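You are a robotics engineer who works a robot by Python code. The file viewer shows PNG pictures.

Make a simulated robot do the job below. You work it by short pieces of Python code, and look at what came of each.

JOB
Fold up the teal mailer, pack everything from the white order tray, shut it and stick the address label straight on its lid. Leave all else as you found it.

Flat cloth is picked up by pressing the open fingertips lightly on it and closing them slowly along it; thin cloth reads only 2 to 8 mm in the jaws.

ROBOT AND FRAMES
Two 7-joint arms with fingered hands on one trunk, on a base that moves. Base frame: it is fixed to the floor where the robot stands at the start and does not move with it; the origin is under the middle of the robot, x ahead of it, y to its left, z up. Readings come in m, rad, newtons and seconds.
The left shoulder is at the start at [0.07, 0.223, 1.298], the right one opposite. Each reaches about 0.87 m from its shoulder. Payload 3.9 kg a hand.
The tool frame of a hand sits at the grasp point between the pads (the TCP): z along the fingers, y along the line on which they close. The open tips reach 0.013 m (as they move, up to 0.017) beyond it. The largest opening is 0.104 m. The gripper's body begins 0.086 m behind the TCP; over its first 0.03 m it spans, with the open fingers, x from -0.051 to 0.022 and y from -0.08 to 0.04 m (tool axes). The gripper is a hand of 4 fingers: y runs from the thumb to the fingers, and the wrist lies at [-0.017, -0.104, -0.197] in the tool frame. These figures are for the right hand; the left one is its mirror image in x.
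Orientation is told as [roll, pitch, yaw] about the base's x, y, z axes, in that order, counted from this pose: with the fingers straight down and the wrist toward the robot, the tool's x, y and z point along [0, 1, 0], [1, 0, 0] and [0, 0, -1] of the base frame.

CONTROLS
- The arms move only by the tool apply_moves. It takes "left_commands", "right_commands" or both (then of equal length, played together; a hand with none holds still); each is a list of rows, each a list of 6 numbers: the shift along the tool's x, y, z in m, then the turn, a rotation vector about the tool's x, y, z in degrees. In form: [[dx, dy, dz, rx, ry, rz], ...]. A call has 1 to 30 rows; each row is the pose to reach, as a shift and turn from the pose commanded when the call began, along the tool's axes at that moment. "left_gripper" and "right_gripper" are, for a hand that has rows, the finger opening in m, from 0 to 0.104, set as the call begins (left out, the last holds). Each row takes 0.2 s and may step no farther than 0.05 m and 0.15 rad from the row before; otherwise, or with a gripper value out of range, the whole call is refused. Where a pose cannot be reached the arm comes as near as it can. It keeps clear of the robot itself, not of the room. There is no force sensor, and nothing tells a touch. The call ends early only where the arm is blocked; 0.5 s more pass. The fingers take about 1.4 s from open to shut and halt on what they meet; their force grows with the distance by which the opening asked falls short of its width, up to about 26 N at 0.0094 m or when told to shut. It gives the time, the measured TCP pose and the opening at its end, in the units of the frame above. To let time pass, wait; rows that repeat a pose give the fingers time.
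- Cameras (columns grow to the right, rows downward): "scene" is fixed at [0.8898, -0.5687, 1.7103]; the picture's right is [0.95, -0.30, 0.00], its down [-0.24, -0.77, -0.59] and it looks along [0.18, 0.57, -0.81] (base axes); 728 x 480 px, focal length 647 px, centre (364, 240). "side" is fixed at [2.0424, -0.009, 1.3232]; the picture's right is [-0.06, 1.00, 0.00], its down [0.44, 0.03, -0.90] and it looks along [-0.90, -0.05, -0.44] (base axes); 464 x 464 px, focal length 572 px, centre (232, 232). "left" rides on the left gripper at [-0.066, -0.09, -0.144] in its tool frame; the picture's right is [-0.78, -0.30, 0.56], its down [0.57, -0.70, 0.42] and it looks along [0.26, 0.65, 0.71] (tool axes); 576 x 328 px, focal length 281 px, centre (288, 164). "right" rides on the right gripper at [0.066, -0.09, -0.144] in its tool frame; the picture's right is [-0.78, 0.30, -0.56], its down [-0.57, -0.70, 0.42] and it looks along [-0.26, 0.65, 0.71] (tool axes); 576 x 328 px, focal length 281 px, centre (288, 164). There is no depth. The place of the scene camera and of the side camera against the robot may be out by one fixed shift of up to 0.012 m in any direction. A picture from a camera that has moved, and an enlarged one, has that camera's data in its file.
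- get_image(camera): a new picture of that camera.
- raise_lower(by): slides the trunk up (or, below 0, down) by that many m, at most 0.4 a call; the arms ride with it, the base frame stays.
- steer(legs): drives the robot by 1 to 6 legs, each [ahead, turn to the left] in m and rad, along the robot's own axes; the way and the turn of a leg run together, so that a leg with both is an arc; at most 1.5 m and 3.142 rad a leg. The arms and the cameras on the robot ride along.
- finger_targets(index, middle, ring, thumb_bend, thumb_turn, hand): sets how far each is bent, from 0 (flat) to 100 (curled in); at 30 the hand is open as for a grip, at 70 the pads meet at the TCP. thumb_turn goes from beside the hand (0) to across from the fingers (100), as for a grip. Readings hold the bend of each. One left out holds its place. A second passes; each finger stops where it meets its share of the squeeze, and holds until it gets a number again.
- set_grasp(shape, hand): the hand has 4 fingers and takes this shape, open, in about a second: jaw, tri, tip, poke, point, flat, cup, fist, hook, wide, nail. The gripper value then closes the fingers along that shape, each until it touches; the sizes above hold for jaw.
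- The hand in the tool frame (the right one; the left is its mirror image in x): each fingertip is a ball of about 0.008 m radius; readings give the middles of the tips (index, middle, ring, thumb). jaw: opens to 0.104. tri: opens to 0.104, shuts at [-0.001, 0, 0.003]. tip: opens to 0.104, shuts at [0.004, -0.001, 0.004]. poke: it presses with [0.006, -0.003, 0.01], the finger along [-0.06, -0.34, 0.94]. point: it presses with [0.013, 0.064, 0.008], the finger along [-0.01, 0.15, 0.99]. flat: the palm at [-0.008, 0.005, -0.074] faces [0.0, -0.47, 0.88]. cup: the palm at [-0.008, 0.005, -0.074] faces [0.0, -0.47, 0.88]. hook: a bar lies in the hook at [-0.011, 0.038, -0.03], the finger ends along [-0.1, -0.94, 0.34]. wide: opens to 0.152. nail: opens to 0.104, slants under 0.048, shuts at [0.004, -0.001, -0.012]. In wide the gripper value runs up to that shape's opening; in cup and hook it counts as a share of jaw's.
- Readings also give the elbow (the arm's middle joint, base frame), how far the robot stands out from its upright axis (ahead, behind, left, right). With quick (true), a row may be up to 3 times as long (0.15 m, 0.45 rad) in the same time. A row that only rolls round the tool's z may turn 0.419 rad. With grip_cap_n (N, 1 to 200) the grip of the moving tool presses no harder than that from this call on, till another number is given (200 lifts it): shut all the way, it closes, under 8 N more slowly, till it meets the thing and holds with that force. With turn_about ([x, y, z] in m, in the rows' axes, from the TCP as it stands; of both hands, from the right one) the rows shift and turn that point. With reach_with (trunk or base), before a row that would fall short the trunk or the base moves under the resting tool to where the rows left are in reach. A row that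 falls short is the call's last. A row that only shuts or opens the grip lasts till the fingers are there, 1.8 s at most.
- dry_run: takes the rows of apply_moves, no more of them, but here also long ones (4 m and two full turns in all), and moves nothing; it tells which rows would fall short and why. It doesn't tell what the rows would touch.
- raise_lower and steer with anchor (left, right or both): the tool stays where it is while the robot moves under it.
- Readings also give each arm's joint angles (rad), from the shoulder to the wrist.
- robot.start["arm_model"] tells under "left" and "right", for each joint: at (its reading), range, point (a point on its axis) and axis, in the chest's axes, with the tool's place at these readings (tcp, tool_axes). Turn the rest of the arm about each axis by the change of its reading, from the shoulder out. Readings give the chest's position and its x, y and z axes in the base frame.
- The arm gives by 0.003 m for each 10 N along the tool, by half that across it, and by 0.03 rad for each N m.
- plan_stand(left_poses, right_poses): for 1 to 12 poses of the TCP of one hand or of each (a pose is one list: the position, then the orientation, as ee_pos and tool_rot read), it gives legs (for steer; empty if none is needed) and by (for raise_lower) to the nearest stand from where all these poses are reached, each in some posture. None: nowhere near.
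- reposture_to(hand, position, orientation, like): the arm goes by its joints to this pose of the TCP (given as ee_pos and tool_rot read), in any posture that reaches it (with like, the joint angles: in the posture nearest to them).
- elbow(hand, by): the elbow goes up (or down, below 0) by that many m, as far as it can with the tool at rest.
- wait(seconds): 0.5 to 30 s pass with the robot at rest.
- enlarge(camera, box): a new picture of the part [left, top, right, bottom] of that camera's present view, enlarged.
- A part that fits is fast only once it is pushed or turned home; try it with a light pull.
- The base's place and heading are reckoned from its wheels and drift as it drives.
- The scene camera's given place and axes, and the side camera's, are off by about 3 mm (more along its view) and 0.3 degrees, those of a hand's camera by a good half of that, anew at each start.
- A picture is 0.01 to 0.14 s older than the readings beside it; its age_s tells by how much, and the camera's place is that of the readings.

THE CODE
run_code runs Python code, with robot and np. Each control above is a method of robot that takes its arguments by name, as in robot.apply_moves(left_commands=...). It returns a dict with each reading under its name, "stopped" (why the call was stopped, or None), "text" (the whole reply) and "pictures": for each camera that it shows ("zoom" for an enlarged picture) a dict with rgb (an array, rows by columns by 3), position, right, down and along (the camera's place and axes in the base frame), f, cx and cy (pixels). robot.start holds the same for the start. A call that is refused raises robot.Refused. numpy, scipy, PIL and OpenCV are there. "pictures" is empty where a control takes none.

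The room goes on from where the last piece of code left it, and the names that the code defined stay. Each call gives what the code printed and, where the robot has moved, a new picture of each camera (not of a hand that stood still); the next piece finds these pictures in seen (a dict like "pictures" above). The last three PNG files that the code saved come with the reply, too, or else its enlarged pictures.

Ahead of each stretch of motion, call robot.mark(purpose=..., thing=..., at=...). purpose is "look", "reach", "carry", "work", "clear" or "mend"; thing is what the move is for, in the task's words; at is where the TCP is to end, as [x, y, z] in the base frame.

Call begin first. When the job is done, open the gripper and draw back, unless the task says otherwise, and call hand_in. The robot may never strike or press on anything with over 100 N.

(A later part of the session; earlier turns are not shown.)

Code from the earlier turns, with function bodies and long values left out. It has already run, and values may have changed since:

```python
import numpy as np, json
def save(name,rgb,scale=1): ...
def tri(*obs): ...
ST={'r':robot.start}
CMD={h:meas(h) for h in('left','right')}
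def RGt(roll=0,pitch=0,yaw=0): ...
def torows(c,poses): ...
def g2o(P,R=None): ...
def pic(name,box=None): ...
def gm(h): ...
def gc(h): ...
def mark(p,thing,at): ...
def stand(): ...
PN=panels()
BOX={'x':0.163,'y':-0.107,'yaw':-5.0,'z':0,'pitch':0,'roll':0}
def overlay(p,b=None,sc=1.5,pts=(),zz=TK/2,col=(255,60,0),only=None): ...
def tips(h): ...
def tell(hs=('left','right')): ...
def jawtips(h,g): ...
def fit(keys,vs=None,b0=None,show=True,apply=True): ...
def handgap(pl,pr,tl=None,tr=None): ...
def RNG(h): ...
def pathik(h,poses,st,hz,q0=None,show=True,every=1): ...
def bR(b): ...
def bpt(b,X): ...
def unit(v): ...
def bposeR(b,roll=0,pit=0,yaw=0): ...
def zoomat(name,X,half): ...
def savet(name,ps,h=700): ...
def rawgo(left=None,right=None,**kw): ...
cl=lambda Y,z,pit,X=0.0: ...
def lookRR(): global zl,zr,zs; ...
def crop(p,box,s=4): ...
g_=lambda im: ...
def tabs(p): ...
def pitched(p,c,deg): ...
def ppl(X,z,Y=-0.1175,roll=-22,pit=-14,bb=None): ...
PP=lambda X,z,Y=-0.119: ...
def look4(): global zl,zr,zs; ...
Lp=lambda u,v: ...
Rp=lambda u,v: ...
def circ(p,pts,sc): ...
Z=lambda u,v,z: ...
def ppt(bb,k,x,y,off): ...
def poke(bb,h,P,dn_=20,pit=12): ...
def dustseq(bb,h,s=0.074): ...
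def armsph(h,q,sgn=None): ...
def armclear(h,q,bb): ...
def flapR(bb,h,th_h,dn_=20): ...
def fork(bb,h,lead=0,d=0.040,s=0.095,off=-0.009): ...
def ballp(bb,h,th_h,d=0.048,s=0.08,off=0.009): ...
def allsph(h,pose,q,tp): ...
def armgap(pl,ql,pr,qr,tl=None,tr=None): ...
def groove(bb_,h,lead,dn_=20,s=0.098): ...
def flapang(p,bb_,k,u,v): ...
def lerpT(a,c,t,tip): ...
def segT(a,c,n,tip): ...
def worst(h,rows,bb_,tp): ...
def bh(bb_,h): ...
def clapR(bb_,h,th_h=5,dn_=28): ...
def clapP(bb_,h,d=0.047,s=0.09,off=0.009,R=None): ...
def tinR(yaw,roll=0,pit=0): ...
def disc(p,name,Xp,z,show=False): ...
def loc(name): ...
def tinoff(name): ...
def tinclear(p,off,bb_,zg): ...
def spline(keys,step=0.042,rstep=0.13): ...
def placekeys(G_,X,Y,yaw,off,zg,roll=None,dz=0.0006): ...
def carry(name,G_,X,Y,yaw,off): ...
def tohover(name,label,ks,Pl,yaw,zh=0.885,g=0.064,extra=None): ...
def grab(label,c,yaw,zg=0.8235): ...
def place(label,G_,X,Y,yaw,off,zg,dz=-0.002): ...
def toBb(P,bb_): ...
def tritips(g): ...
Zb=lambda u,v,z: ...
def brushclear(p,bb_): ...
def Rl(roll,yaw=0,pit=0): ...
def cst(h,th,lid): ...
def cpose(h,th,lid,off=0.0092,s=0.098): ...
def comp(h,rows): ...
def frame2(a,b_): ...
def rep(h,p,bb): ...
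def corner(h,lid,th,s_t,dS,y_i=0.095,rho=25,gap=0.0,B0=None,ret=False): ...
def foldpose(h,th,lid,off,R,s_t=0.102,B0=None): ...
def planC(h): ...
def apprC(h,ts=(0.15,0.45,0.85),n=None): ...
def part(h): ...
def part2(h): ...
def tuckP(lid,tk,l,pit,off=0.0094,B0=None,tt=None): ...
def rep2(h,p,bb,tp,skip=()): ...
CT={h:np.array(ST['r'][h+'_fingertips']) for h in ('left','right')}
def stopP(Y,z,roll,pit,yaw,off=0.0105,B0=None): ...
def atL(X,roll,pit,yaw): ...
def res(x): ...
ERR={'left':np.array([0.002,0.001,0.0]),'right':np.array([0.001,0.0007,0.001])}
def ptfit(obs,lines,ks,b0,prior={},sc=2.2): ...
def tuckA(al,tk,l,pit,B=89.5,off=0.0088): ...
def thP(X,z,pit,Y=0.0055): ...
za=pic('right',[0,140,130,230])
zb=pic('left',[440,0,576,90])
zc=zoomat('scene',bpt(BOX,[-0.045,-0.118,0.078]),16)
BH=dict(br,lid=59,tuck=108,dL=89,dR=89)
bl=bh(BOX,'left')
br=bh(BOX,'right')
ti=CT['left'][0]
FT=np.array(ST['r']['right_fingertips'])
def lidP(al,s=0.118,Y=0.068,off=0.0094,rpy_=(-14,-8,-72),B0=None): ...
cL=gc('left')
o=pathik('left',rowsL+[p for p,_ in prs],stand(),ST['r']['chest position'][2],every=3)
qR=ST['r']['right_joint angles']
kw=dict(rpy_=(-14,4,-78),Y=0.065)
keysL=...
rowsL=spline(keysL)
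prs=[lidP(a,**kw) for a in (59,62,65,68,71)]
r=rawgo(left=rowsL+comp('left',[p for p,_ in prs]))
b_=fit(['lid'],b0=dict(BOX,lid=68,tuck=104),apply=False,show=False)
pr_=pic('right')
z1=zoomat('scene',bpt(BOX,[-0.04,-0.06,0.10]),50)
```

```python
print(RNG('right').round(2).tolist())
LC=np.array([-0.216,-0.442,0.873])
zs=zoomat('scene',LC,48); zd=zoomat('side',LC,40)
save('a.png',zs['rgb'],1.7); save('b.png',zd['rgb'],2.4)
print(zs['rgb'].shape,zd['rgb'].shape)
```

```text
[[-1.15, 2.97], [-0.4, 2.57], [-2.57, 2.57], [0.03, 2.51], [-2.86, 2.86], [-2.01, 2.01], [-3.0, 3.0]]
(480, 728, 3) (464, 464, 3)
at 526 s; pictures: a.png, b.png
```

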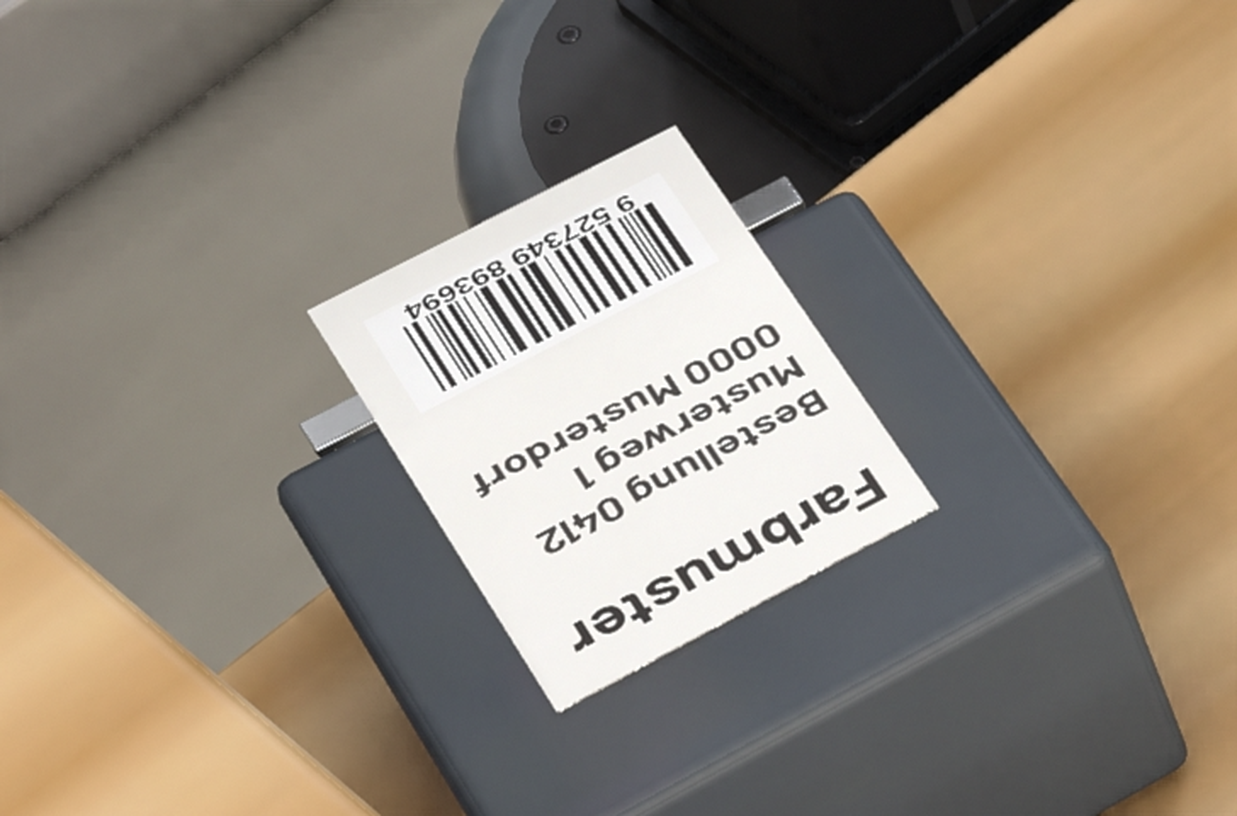

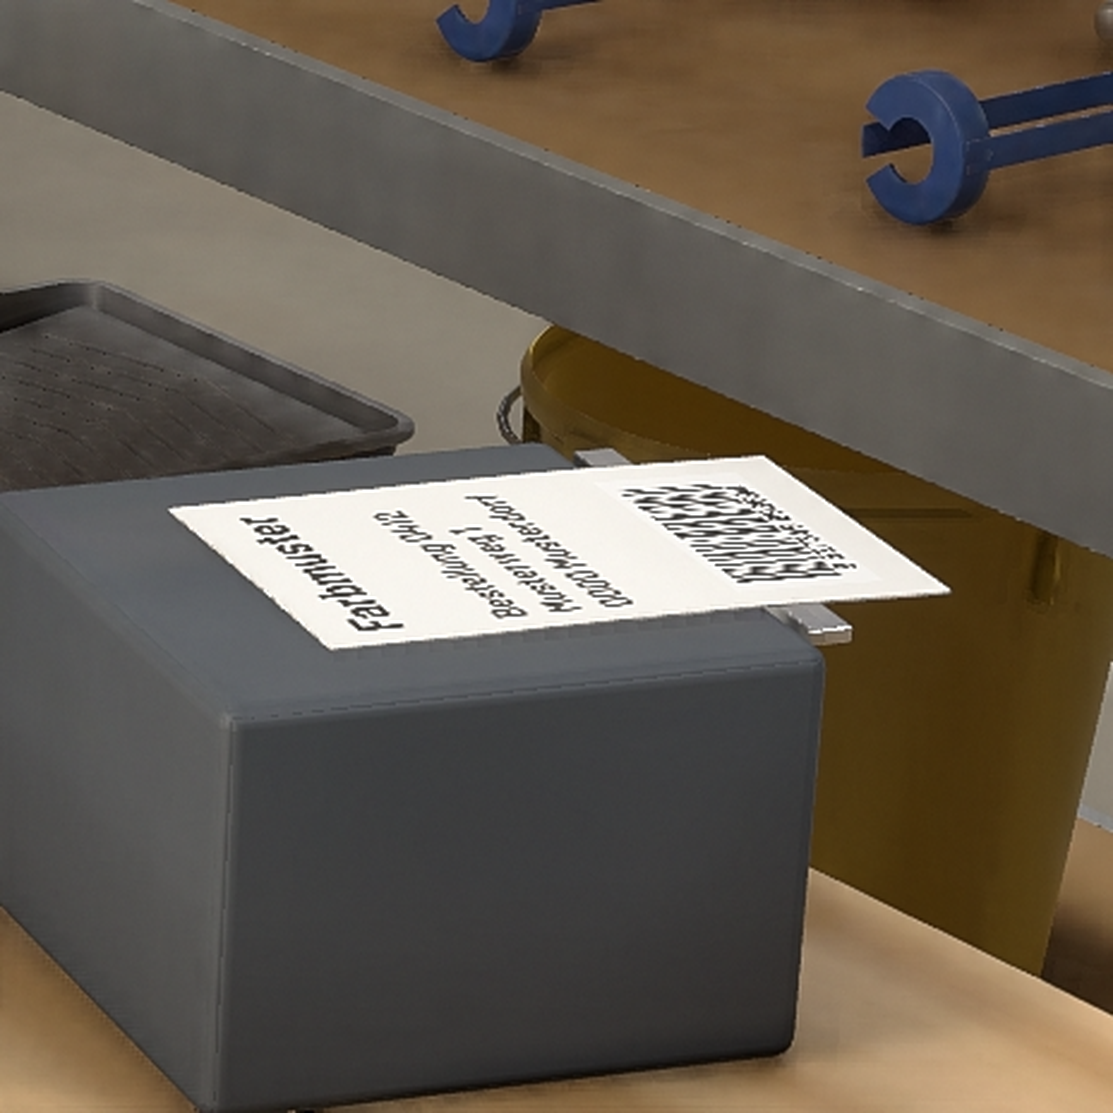

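```python
P2={'nr':((307,311),(765,456)),'nl':((676,126),(950,592)),'fl':((939,510),(329,650)),'fr':((557,712),(168,508)),'barR':((301,422),(612,448)),'barL':((787,177),(851,627))}
LB_={}
for k,(a,c) in P2.items():
    X,e=tri((zs,a[0]/1.7,a[1]/1.7),(zd,c[0]/2.4,c[1]/2.4)); LB_[k]=X; print(k,X.round(4),round(e,4))
ln=(LB_['nr']+LB_['nl'])/2; lf=(LB_['fr']+LB_['fl'])/2; ax=unit(lf-ln); LYAW=np.degrees(np.arctan2(ax[1],ax[0]))
wv=LB_['nl']-LB_['nr']+LB_['fl']-LB_['fr']
print('len',np.linalg.norm(lf-ln),'w',np.linalg.norm(wv)/2,'yaw',LYAW,np.degrees(np.arctan2(wv[1],wv[0]))-90,'overhang',((LB_['barR']+LB_['barL'])/2-ln)@ax)
hz=ST['r']['chest position'][2]
JS=jawtips('right',0.0)
Rp=RGt(0,-88,LYAW); pin=ln+ax*0.011+[-0.003,0,0]
mid=(JS[0]+JS[1])/2*0.5+JS[3]*0.5
GP=(pin-Rp@np.array([0.0,0,0.0035]),Rp); PRE=(GP[0]-0.05*ax,Rp)
c0=gc('right')
keys=[c0,(c0[0]+bR(br)@np.array([-0.010,0,0.008]),c0[1]),(c0[0]+bR(br)@np.array([-0.022,-0.04,0.045]),RGt(0,-14,8)),(np.array([-0.235,-0.19,0.955]),RGt(0,-42,0)),(np.array([-0.305,-0.33,0.915]),RGt(0,-72,-10)),PRE]
rowsR=spline(keys); print(len(rowsR))
o=pathik('right',rowsR+[GP],stand(),hz,every=2)
print(worst('right',rowsR,dict(br,lid=70,tuck=102),jawtips('right',0.09)))
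r=robot.dry_run(right_commands=torows(CMD['right'],[g2o(*w) for w in rowsR+[GP]])); print(r['text'][:500])
```

```text
nr [-0.279  -0.4656  0.8769] 0.0003
nl [-0.2596 -0.3921  0.8769] 0.0005
fl [-0.1491 -0.4209  0.8768] 0.0002
fr [-0.1683 -0.4941  0.8773] 0.0003
barR [-0.258  -0.4828  0.877 ] 0.0004
barL [-0.2331 -0.3867  0.8767] 0.0002
len 0.11424802905874899 w 0.0758925253900914 yaw -14.512647561396914 -14.695182349074713 overhang 0.024458132052462764
14
r 0 [-0.158 -0.016  0.921] e 0.0000 q [ 0.69  0.58 -1.11  2.05  0.16 -1.44  1.22] mg 0.46(4) elb [-0.41 -0.37  1.03] wr [-0.28 -0.05  1.1 ]
r 2 [-0.168 -0.073  0.946] e 0.0000 q [ 0.54  0.76 -1.1   2.23 -0.13 -1.38  1.31] mg 0.28(4) elb [-0.45 -0.43  1.03] wr [-0.33 -0.11  1.1 ]
r 4 [-0.205 -0.139  0.953] e 0.0000 q [ 0.26  0.99 -1.08  2.37 -0.55 -1.25  1.48] mg 0.14(4) elb [-0.53 -0.48  1.04] wr [-0.4  -0.16  1.06]
r 6 [-0.242 -0.204  0.954] e 0.0000 q [-0.01  1.21 -1.02  2.38 -1.01 -1.18  1.84] mg 0.13(4) elb [-0.6  -0.52  1.09] wr [-0.46 -0.22  1.02]
r 8 [-0.277 -0.26   0.941] e 0.0000 q [-0.16  1.32 -1.02  2.26 -1.38 -1.32  2.18] mg 0.26(4) elb [-0.63 -0.53  1.12] wr [-0.5  -0.26  0.96]
r 10 [-0.303 -0.318  0.919] e 0.0000 q [-0.24  1.29 -1.01  2.03 -1.61 -1.52  2.42] mg 0.48(4) elb [-0.64 -0.53  1.11] wr [-0.52 -0.3   0.89]
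r 12 [-0.312 -0.383  0.893] e 0.0000 q [-0.27  1.19 -0.96  1.71 -1.73 -1.7   2.64] mg 0.31(6) elb [-0.65 -0.52  1.09] wr [-0.52 -0.35  0.82]
r 14 [-0.265 -0.431  0.877] e 0.0000 q [-0.18  1.07 -0.87  1.44 -1.75 -1.68  2.79] mg 0.21(7) elb [-0.64 -0.5   1.06] wr [-0.46 -0.4   0.78]
[(0.014, 'tuck'), (0.021, 'tuck'), (0.033, 'tuck'), (0.043, 'lid'), (0.043, 'lid'), (0.061, 'lid'), (0.091, 'lid'), (0.1, 'table'), (0.091, 'table'), (0.081, 'table'), (0.059, 'printer'), (0.037, 'printer'), (0.03, 'printer'), (0.026, 'printer')]
every row is in reach
right fingertips at the last pose, as now bent (base frame): [[0.754, 0.142, 0.931], [0.732, 0.134, 0.933], [0.71, 0.128, 0.933], [0.74, 0.143, 0.822]]
at 526 s; pictures: scene, side
```

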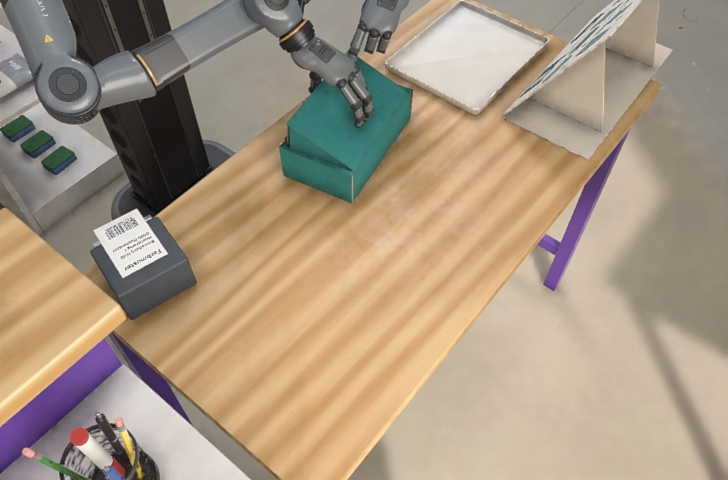

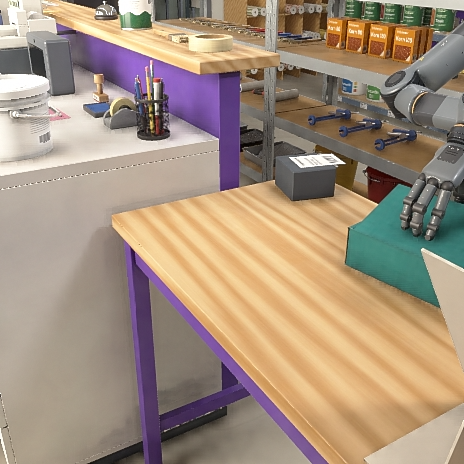

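```python
ERR['left']=np.array([0.0025,0.0012,0.0005])
als=(71.5,73,76,80,84,87.5,90.5,92.3)
LP=comp('left',[lidP(a,**kw)[0] for a in als])
first=(c0[0]+bR(br)@np.array([-0.008,0,0.007]),c0[1])
keys=[first,(c0[0]+bR(br)@np.array([-0.018,-0.02,0.03]),RGt(0,-9,10)),(c0[0]+bR(br)@np.array([-0.022,-0.06,0.048]),RGt(0,-17,7)),(np.array([-0.215,-0.16,0.955]),RGt(0,-35,2))]
RR_=[first]+spline(keys); RR_+= [RR_[-1]]*(len(LP)-len(RR_)); print(len(RR_),len(LP))
FT=np.array(ST['r']['right_fingertips'])
print([handgap(a,c,CT['left'],FT)[0] for a,c in zip(LP,RR_)])
mark('work','mailer lid (press home)',LP[-1][0])
r=rawgo(left=LP,right=RR_)
tell(); print(ST['r']['left_fingertips'][0])
print(toBb(tips('left')[0],bl).round(4))
b_=fit(['x','y','yaw','lid'],b0=dict(BOX,lid=89,tuck=89,dL=90,dR=90),apply=False,show=False)
pr_=pic('right'); pl_=pic('left')
save('b.png',pr_['rgb'],2); save('a.png',pl_['rgb'],2)
z1=zoomat('scene',bpt(BOX,[0,0,0.06]),75); z2=zoomat('side',bpt(BOX,[0,0,0.06]),70); savet('c.png',[z1,z2],700)
```

```text
8 8
[0.04, 0.057, 0.087, 0.116, 0.14, 0.164, 0.191, 0.192]
left P [-0.1988  0.1116  0.8839] rpy [-14.2   3.5 -66.7] err mm [2.1 0.7 1.2] gap 0.0415 bend [29.0, 100.0, 100.0, 81.0, 88.0] q [ 1.56  1.22 -2.16  1.72 -0.4   0.57  1.9 ] elb [-0.4   0.39  1.28]
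right P [-0.2135 -0.16    0.9538] rpy [ -0.3 -35.1   2.3] err mm [ 1.5 -0.  -1.2] gap 0.093 bend [35.0, 33.0, 34.0, 35.0, 98.0] q [ 0.22  1.09 -1.09  2.39 -0.66 -1.22  1.6 ] elb [-0.54 -0.5   1.07]
t 528.4 chest z 1.216
[-0.0136, 0.0625, -0.0006]
[-0.0467  0.0635  0.083 ]
fit {'x': -0.1244, 'y': -0.0037, 'yaw': 11.5568, 'lid': 89.7805} cost 785 -> 747
at 528 s; pictures: scene, right, left, side, b.png, a.png, c.png
```

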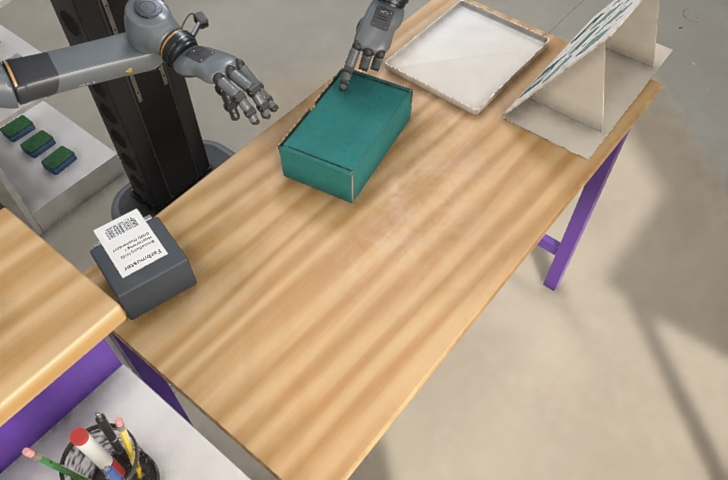

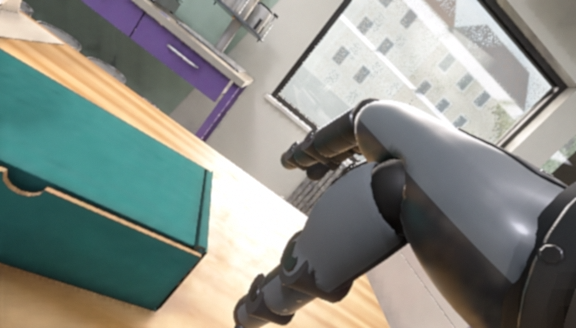

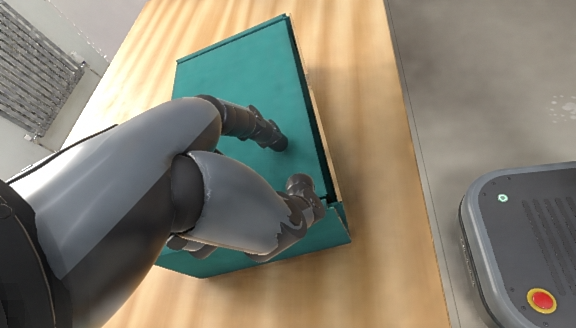

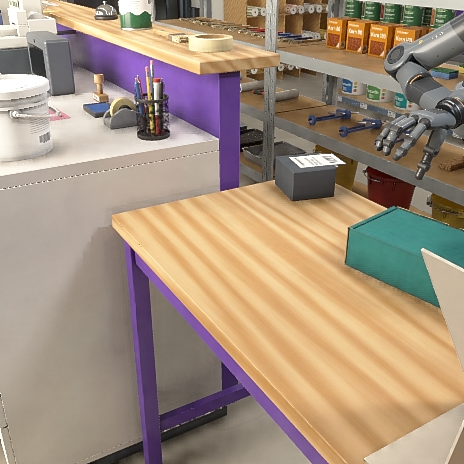

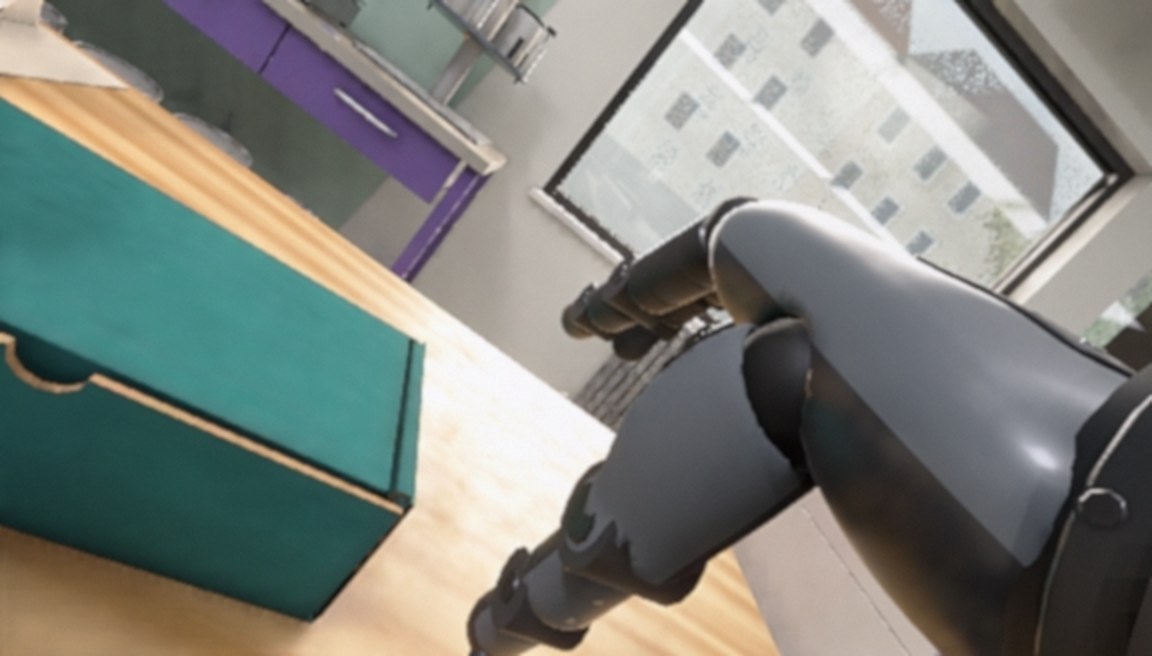

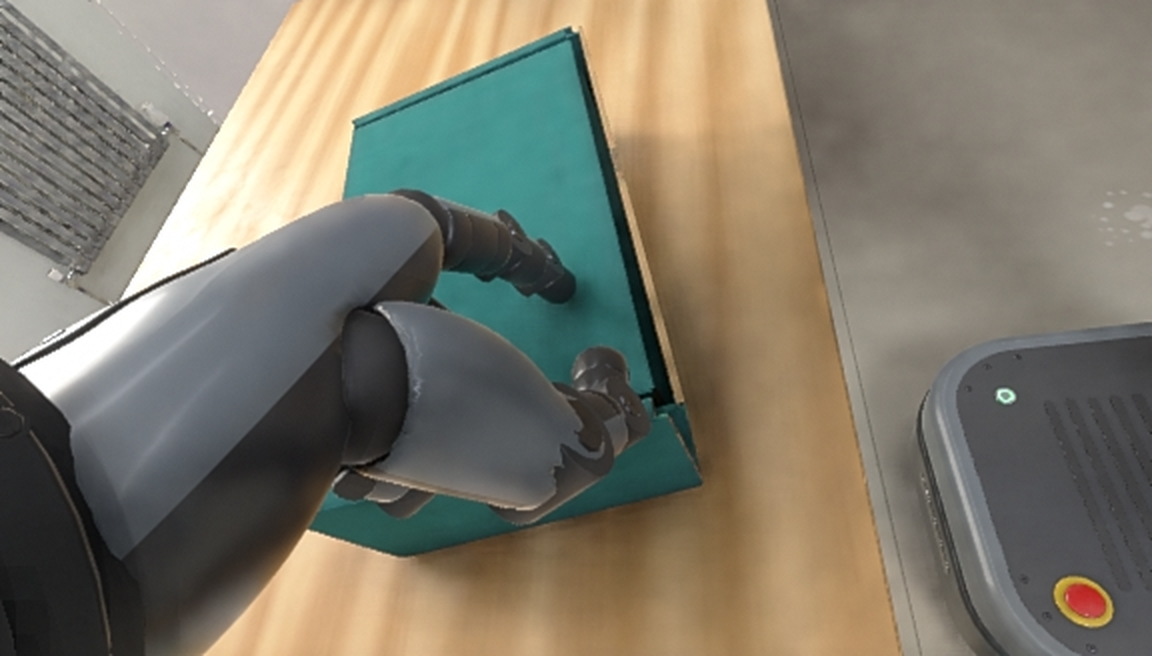

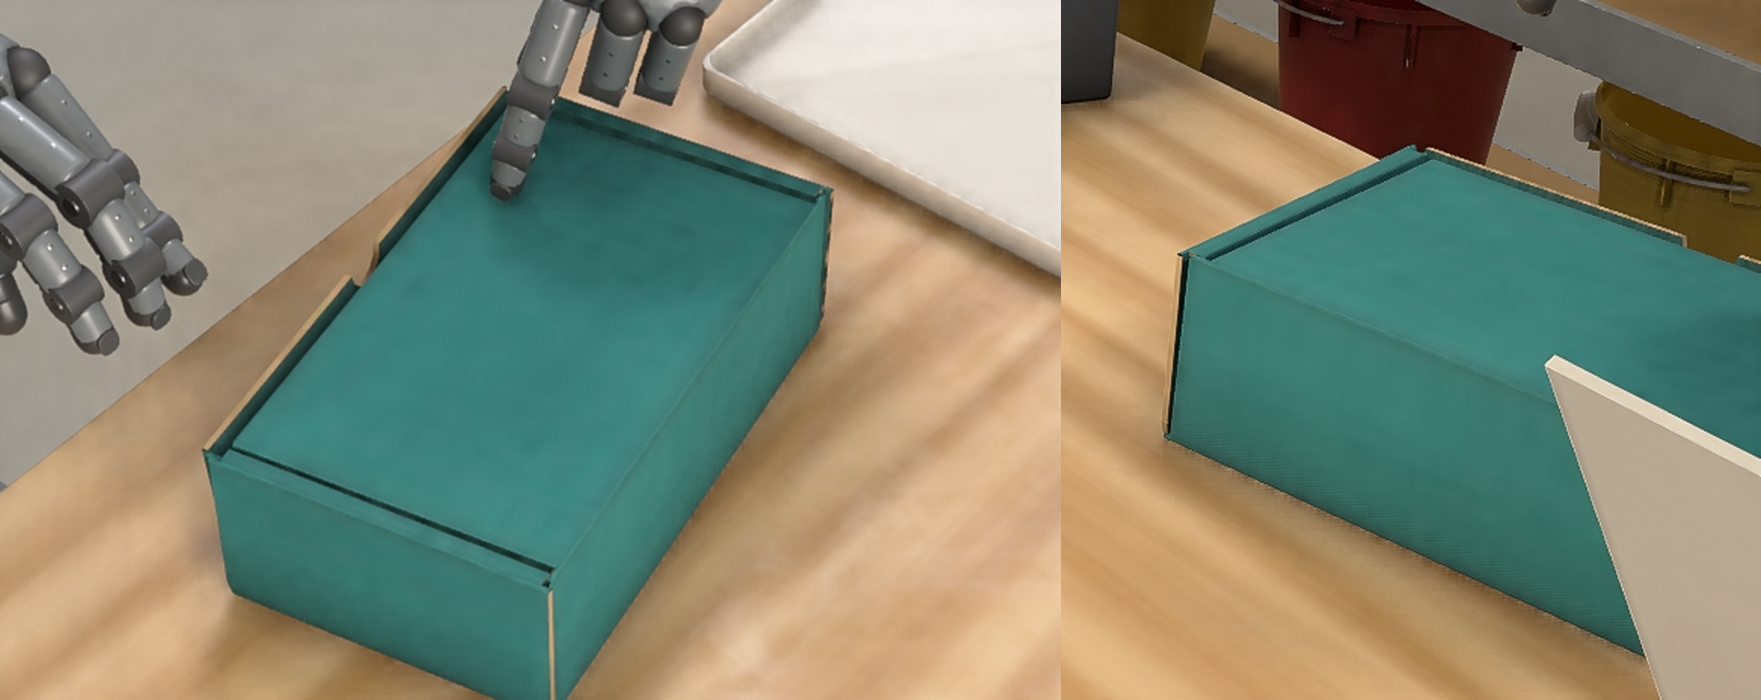

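```python
BOX.update(x=b_['x'],y=b_['y'],yaw=b_['yaw'],lid=90,tuck=89,dL=89,dR=89,B=90,F=87)
bl=bh(BOX,'left'); br=bh(BOX,'right'); hz=ST['r']['chest position'][2]
cL=gc('left'); c0=gc('right')
for yaw,pit in ((-50,0),(-35,0),(-35,-12)):
    keysL=[cL,(cL[0]+[0,0,0.022],cL[1]),atL([-0.015,0.062,0.135],-11,2,(-78+yaw)/2),atL([0.04,0.045,0.14],-6,pit,yaw)]
    rowsL=spline(keysL); o=pathik('left',rowsL,stand(),hz,show=False); print(yaw,pit,len(rowsL),[np.round(x[0][4:7],1).tolist() for x in o],np.round(o[-1][0],2))
keys=[c0,(np.array([-0.262,-0.245,0.945]),RGt(0,-55,-4)),(np.array([-0.305,-0.34,0.91]),RGt(0,-75,-11)),PRE]
rowsR=spline(keys); print(len(rowsR)); o=pathik('right',rowsR,stand(),hz,every=3)
print(worst('right',rowsR,br,jawtips('right',0.04)))
```

```text
-50 0 5 [[-0.5, 0.6, 2.1], [-0.6, 0.5, 2.2], [-0.6, 0.4, 2.3], [-0.7, 0.3, 2.5], [-0.7, 0.2, 2.7]] [ 1.85  1.22 -2.33  1.82 -0.7   0.19  2.65]
-35 0 8 [[-0.5, 0.6, 2.1], [-0.6, 0.5, 2.2], [-0.6, 0.4, 2.3], [-0.7, 0.4, 2.5], [-0.8, 0.3, 2.6], [-0.8, 0.1, 2.8], [-0.8, 0.1, 3.0], [-0.7, 0.0, 3.0]] [ 2.02  1.12 -2.54  1.89 -0.71  0.02  2.97]
-35 -12 8 [[-0.5, 0.6, 2.1], [-0.6, 0.5, 2.2], [-0.7, 0.4, 2.4], [-0.7, 0.3, 2.5], [-0.8, 0.2, 2.6], [-0.7, -0.0, 2.6], [-0.5, -0.2, 2.6], [-0.4, -0.4, 2.5]] [ 1.84  1.23 -2.46  2.08 -0.4  -0.39  2.46]
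9
r 0 [-0.23  -0.185  0.954] e 0.0000 q [ 0.06  1.14 -1.04  2.38 -0.88 -1.17  1.73] mg 0.14(4) elb [-0.58 -0.51  1.07] wr [-0.44 -0.2   1.03]
r 3 [-0.272 -0.265  0.94 ] e 0.0000 q [-0.16  1.3  -1.02  2.21 -1.41 -1.33  2.21] mg 0.30(4) elb [-0.63 -0.53  1.11] wr [-0.5  -0.26  0.95]
r 6 [-0.307 -0.352  0.905] e 0.0000 q [-0.26  1.22 -0.98  1.84 -1.69 -1.62  2.54] mg 0.38(6) elb [-0.65 -0.52  1.1 ] wr [-0.52 -0.33  0.85]
r 8 [-0.313 -0.418  0.877] e 0.0000 q [-0.26  1.09 -0.91  1.5  -1.78 -1.77  2.76] mg 0.23(6) elb [-0.66 -0.5   1.07] wr [-0.51 -0.38  0.78]
[(0.093, 'F'), (0.111, 'F'), (0.113, 'table'), (0.106, 'table'), (0.077, 'printer'), (0.051, 'printer'), (0.029, 'printer'), (0.025, 'printer'), (0.024, 'printer')]
at 528 s; pictures: none, as the robot has not moved
```

```python
keysL=[cL,(cL[0]+[0,0,0.022],cL[1]),atL([-0.015,0.062,0.135],-11,-3,-70),atL([0.04,0.045,0.14],-6,-14,-58)]
rowsL=spline(keysL,step=0.025,rstep=0.07); rowsL+=[rowsL[-1]]*(len(rowsR)-len(rowsL)); print(len(rowsL),len(rowsR))
r=robot.dry_run(left_commands=torows(CMD['left'],[g2o(*w) for w in rowsL]),right_commands=torows(CMD['right'],[g2o(*w) for w in rowsR])); print(r['text'][:80])
if 'every row' in r['text']:
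    mark('reach','address label',GP[0])
    r=rawgo(left=rowsL,right=rowsR,right_gripper=0.034)
    tell(); print(ST['r']['right_fingertips'])
    pr_=pic('right'); pl_=pic('left')
    pts=[(LB_[k]+[-0.003,0,0],0.002,(255,0,0)) for k in LB_]
    save('b.png',circ(pr_,pts,2.2))
    z1=zoomat('scene',bpt(BOX,[0,0,0.06]),75); z2=zoomat('side',bpt(BOX,[0,0,0.06]),70); savet('c.png',[z1,z2],700)
    savet('a.png',[zoomat('scene',LB_['nl']+[-0.02,-0.03,0],60),zoomat('side',LB_['nl']+[-0.02,-0.03,0],45)],700)
```

```text
9 9
every row is in reach
left fingertips at the last pose, as now bent (base frame)
left P [-0.1287  0.101   0.9247] rpy [ -6.1 -14.1 -47. ] err mm [0.3 0.6 0.2] gap 0.0409 bend [30.0, 100.0, 100.0, 81.0, 88.0] q [ 1.28  1.38 -1.83  1.86 -0.22  0.15  1.75] elb [-0.44  0.43  1.25]
right P [-0.312  -0.4166  0.8779] rpy [ -1.7 -87.9 -12.5] err mm [1.5 1.6 1. ] gap 0.0344 bend [57.0, 57.0, 57.0, 57.0, 100.0] q [-0.16  1.14 -1.07  1.51 -1.69 -1.85  2.74] elb [-0.63 -0.51  1.07]
t 530.7 chest z 1.2166
[[0.0088, 0.0239, 0.0041], [-0.0111, 0.0254, 0.0043], [-0.0324, 0.0241, 0.0005], [-0.0003, -0.0258, 0.0031]]
at 531 s; pictures: scene, right, left, side, b.png, c.png, a.png
```

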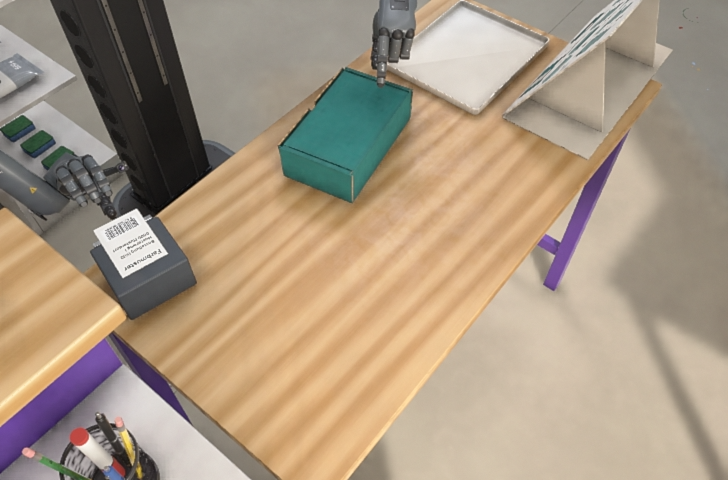

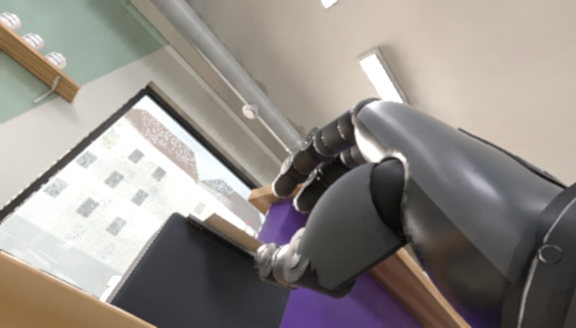

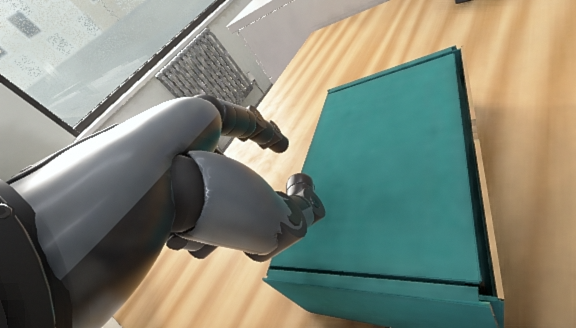

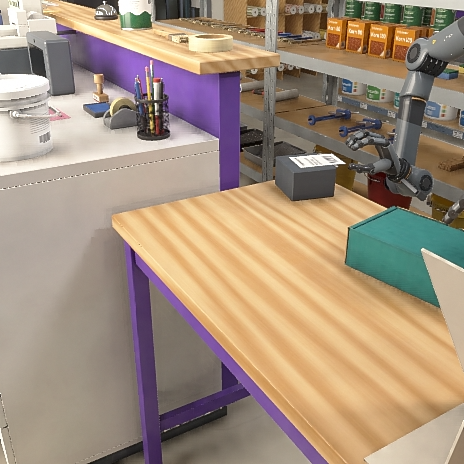

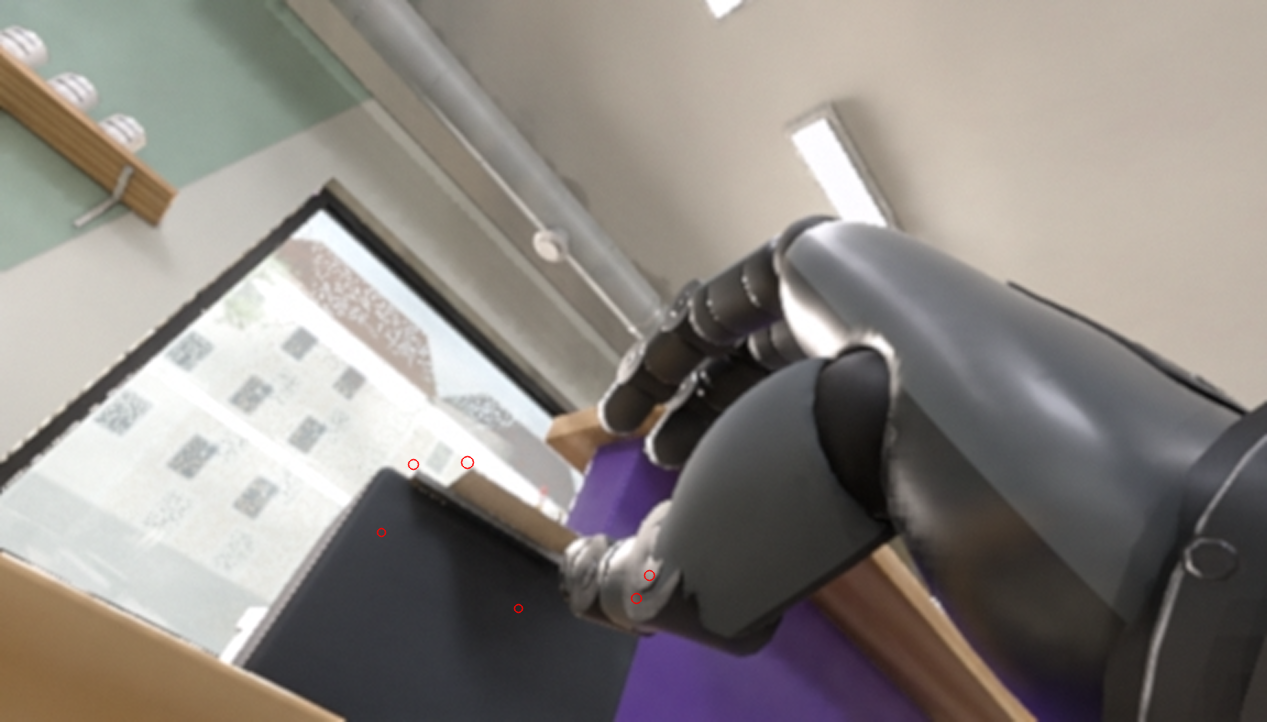

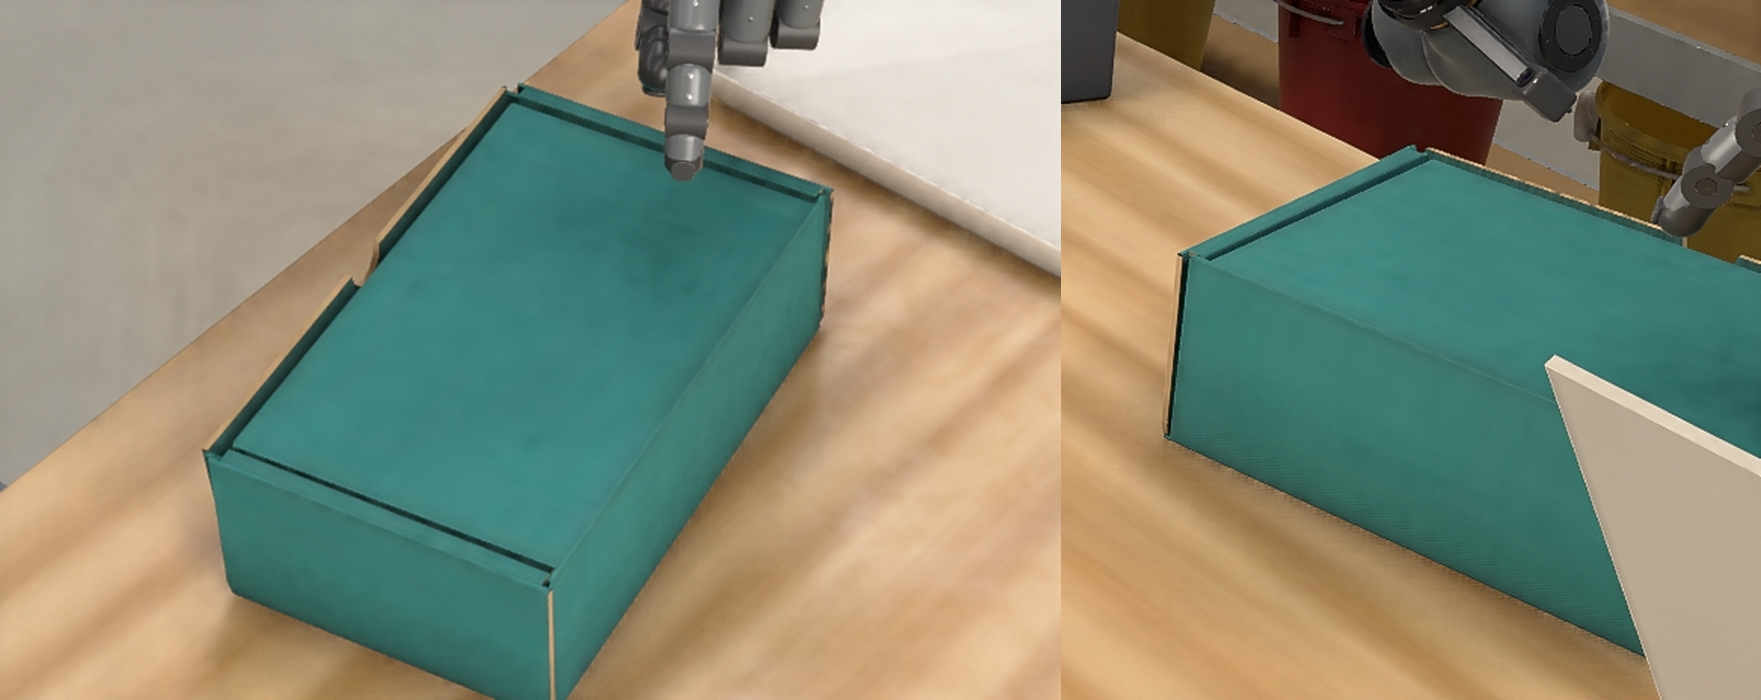

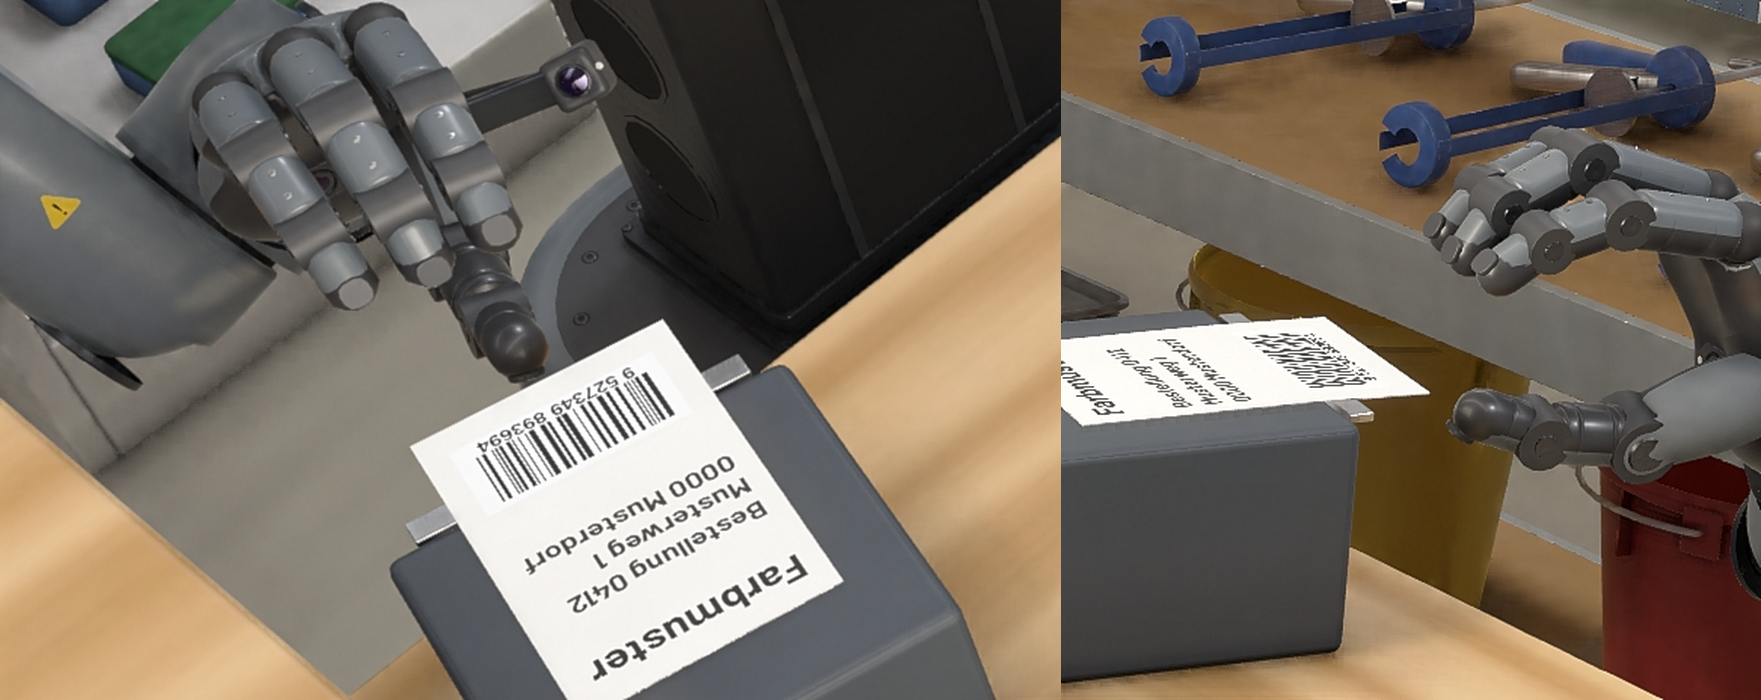

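```python
tr=tips('right')
zs2=zoomat('scene',(tr[3]+tr[0])/2,28); zd2=zoomat('side',(tr[3]+tr[0])/2,26)
pts=[(t+[0.003,0,0],0.008,(0,255,0)) for t in tr]
savet('a.png',[circ(zs2,pts,1.5),circ(zd2,pts,1.5)],700)
zr=pic('right',[170,190,290,260]); save('b.png',circ(zr,[(LB_[k]+[-0.003,0,0],0.001,(255,0,0)) for k in LB_],2.0))
```

```text
at 531 s; pictures: a.png, b.png
```

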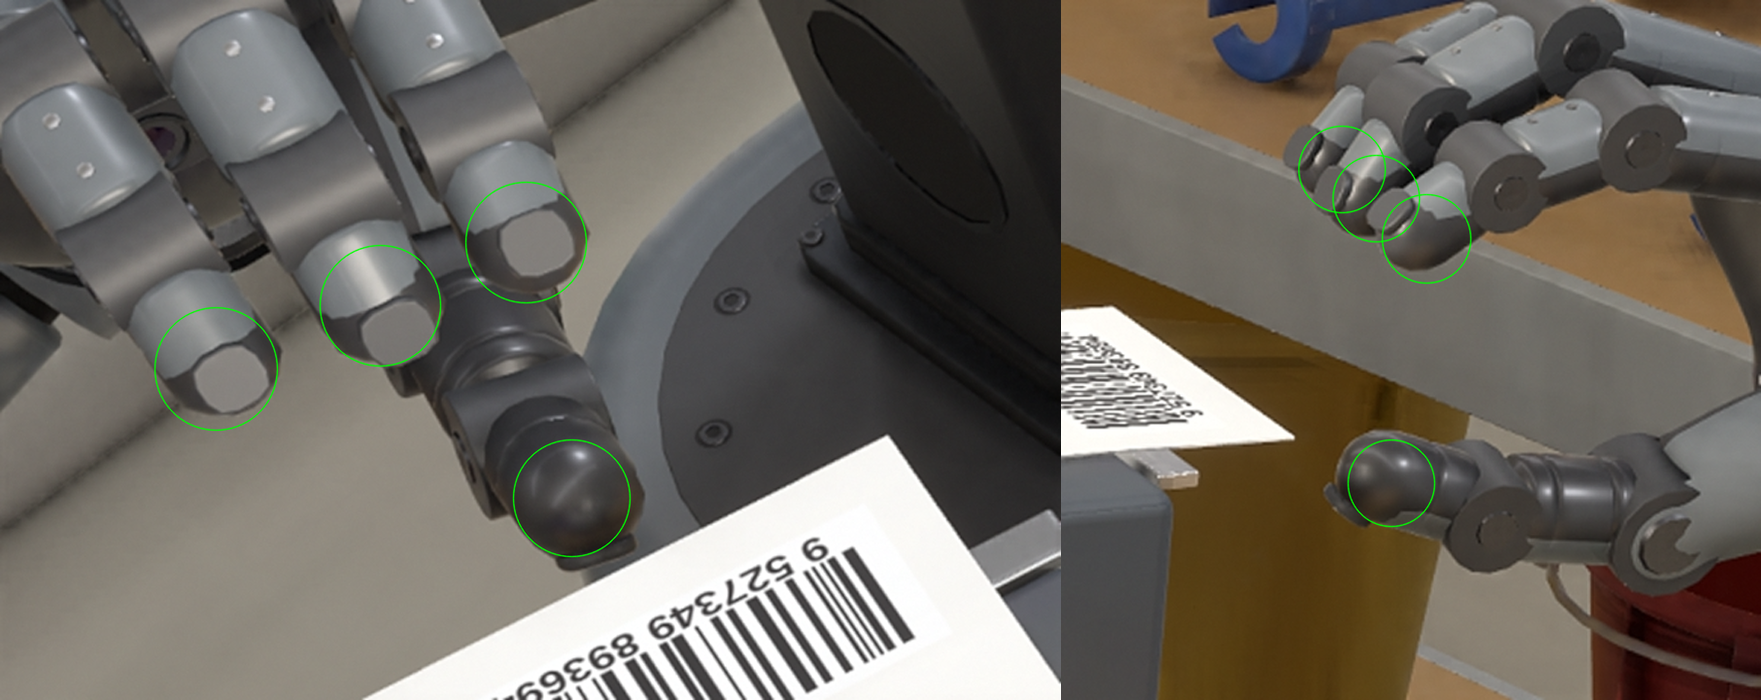

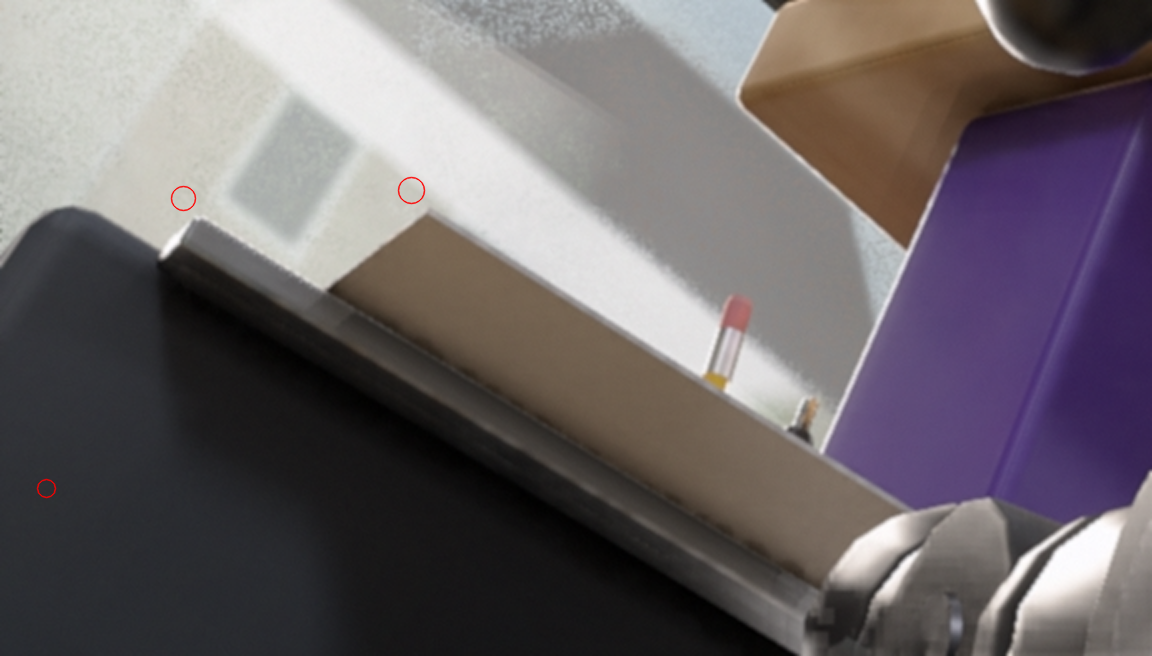

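```python
LOFF=np.array([-0.0045,-0.001,-0.0023]); lat=np.cross([0,0,1.],ax)
Rp=RGt(0,-89,LYAW); eR=gm('right')[0]-gc('right')[0]
pin=ln+LOFF+ax*0.010-lat*0.020
GP=(pin-Rp@np.array([0.0,-0.0005,0.0035])-eR,Rp)
c0=gc('right')
rowsR=[(GP[0]-0.028*ax+0.006*lat,Rp),(GP[0]-0.011*ax,Rp),(GP[0]-0.002*ax,Rp),GP]
mark('reach','address label',GP[0])
r=rawgo(right=rowsR,right_gripper=0.022)
tell(['right']); tr=tips('right'); print([np.round([(t-ln-LOFF)@ax,(t-ln-LOFF)@lat,(t-ln-LOFF)[2]],4) for t in tr])
zs2=zoomat('scene',(tr[3]+tr[0])/2,32); zd2=zoomat('side',(tr[3]+tr[0])/2,28)
savet('a.png',[zs2,zd2],700)
```

```text
right P [-0.273  -0.4531  0.8735] rpy [-14.8 -88.8   0.4] err mm [ 0.9 -0.6 -0.7] gap 0.0238 bend [62.0, 62.0, 62.0, 61.0, 100.0] q [-0.09  1.13 -1.03  1.38 -1.65 -1.79  2.85] elb [-0.62 -0.51  1.07]
t 532.0 chest z 1.2165
[array([ 0.0115, -0.0145,  0.0177]), array([ 0.011 , -0.0337,  0.018 ]), array([ 0.0066, -0.0533,  0.018 ]), array([ 0.0078, -0.0225, -0.0211])]
at 532 s; pictures: scene, right, side, a.png
```

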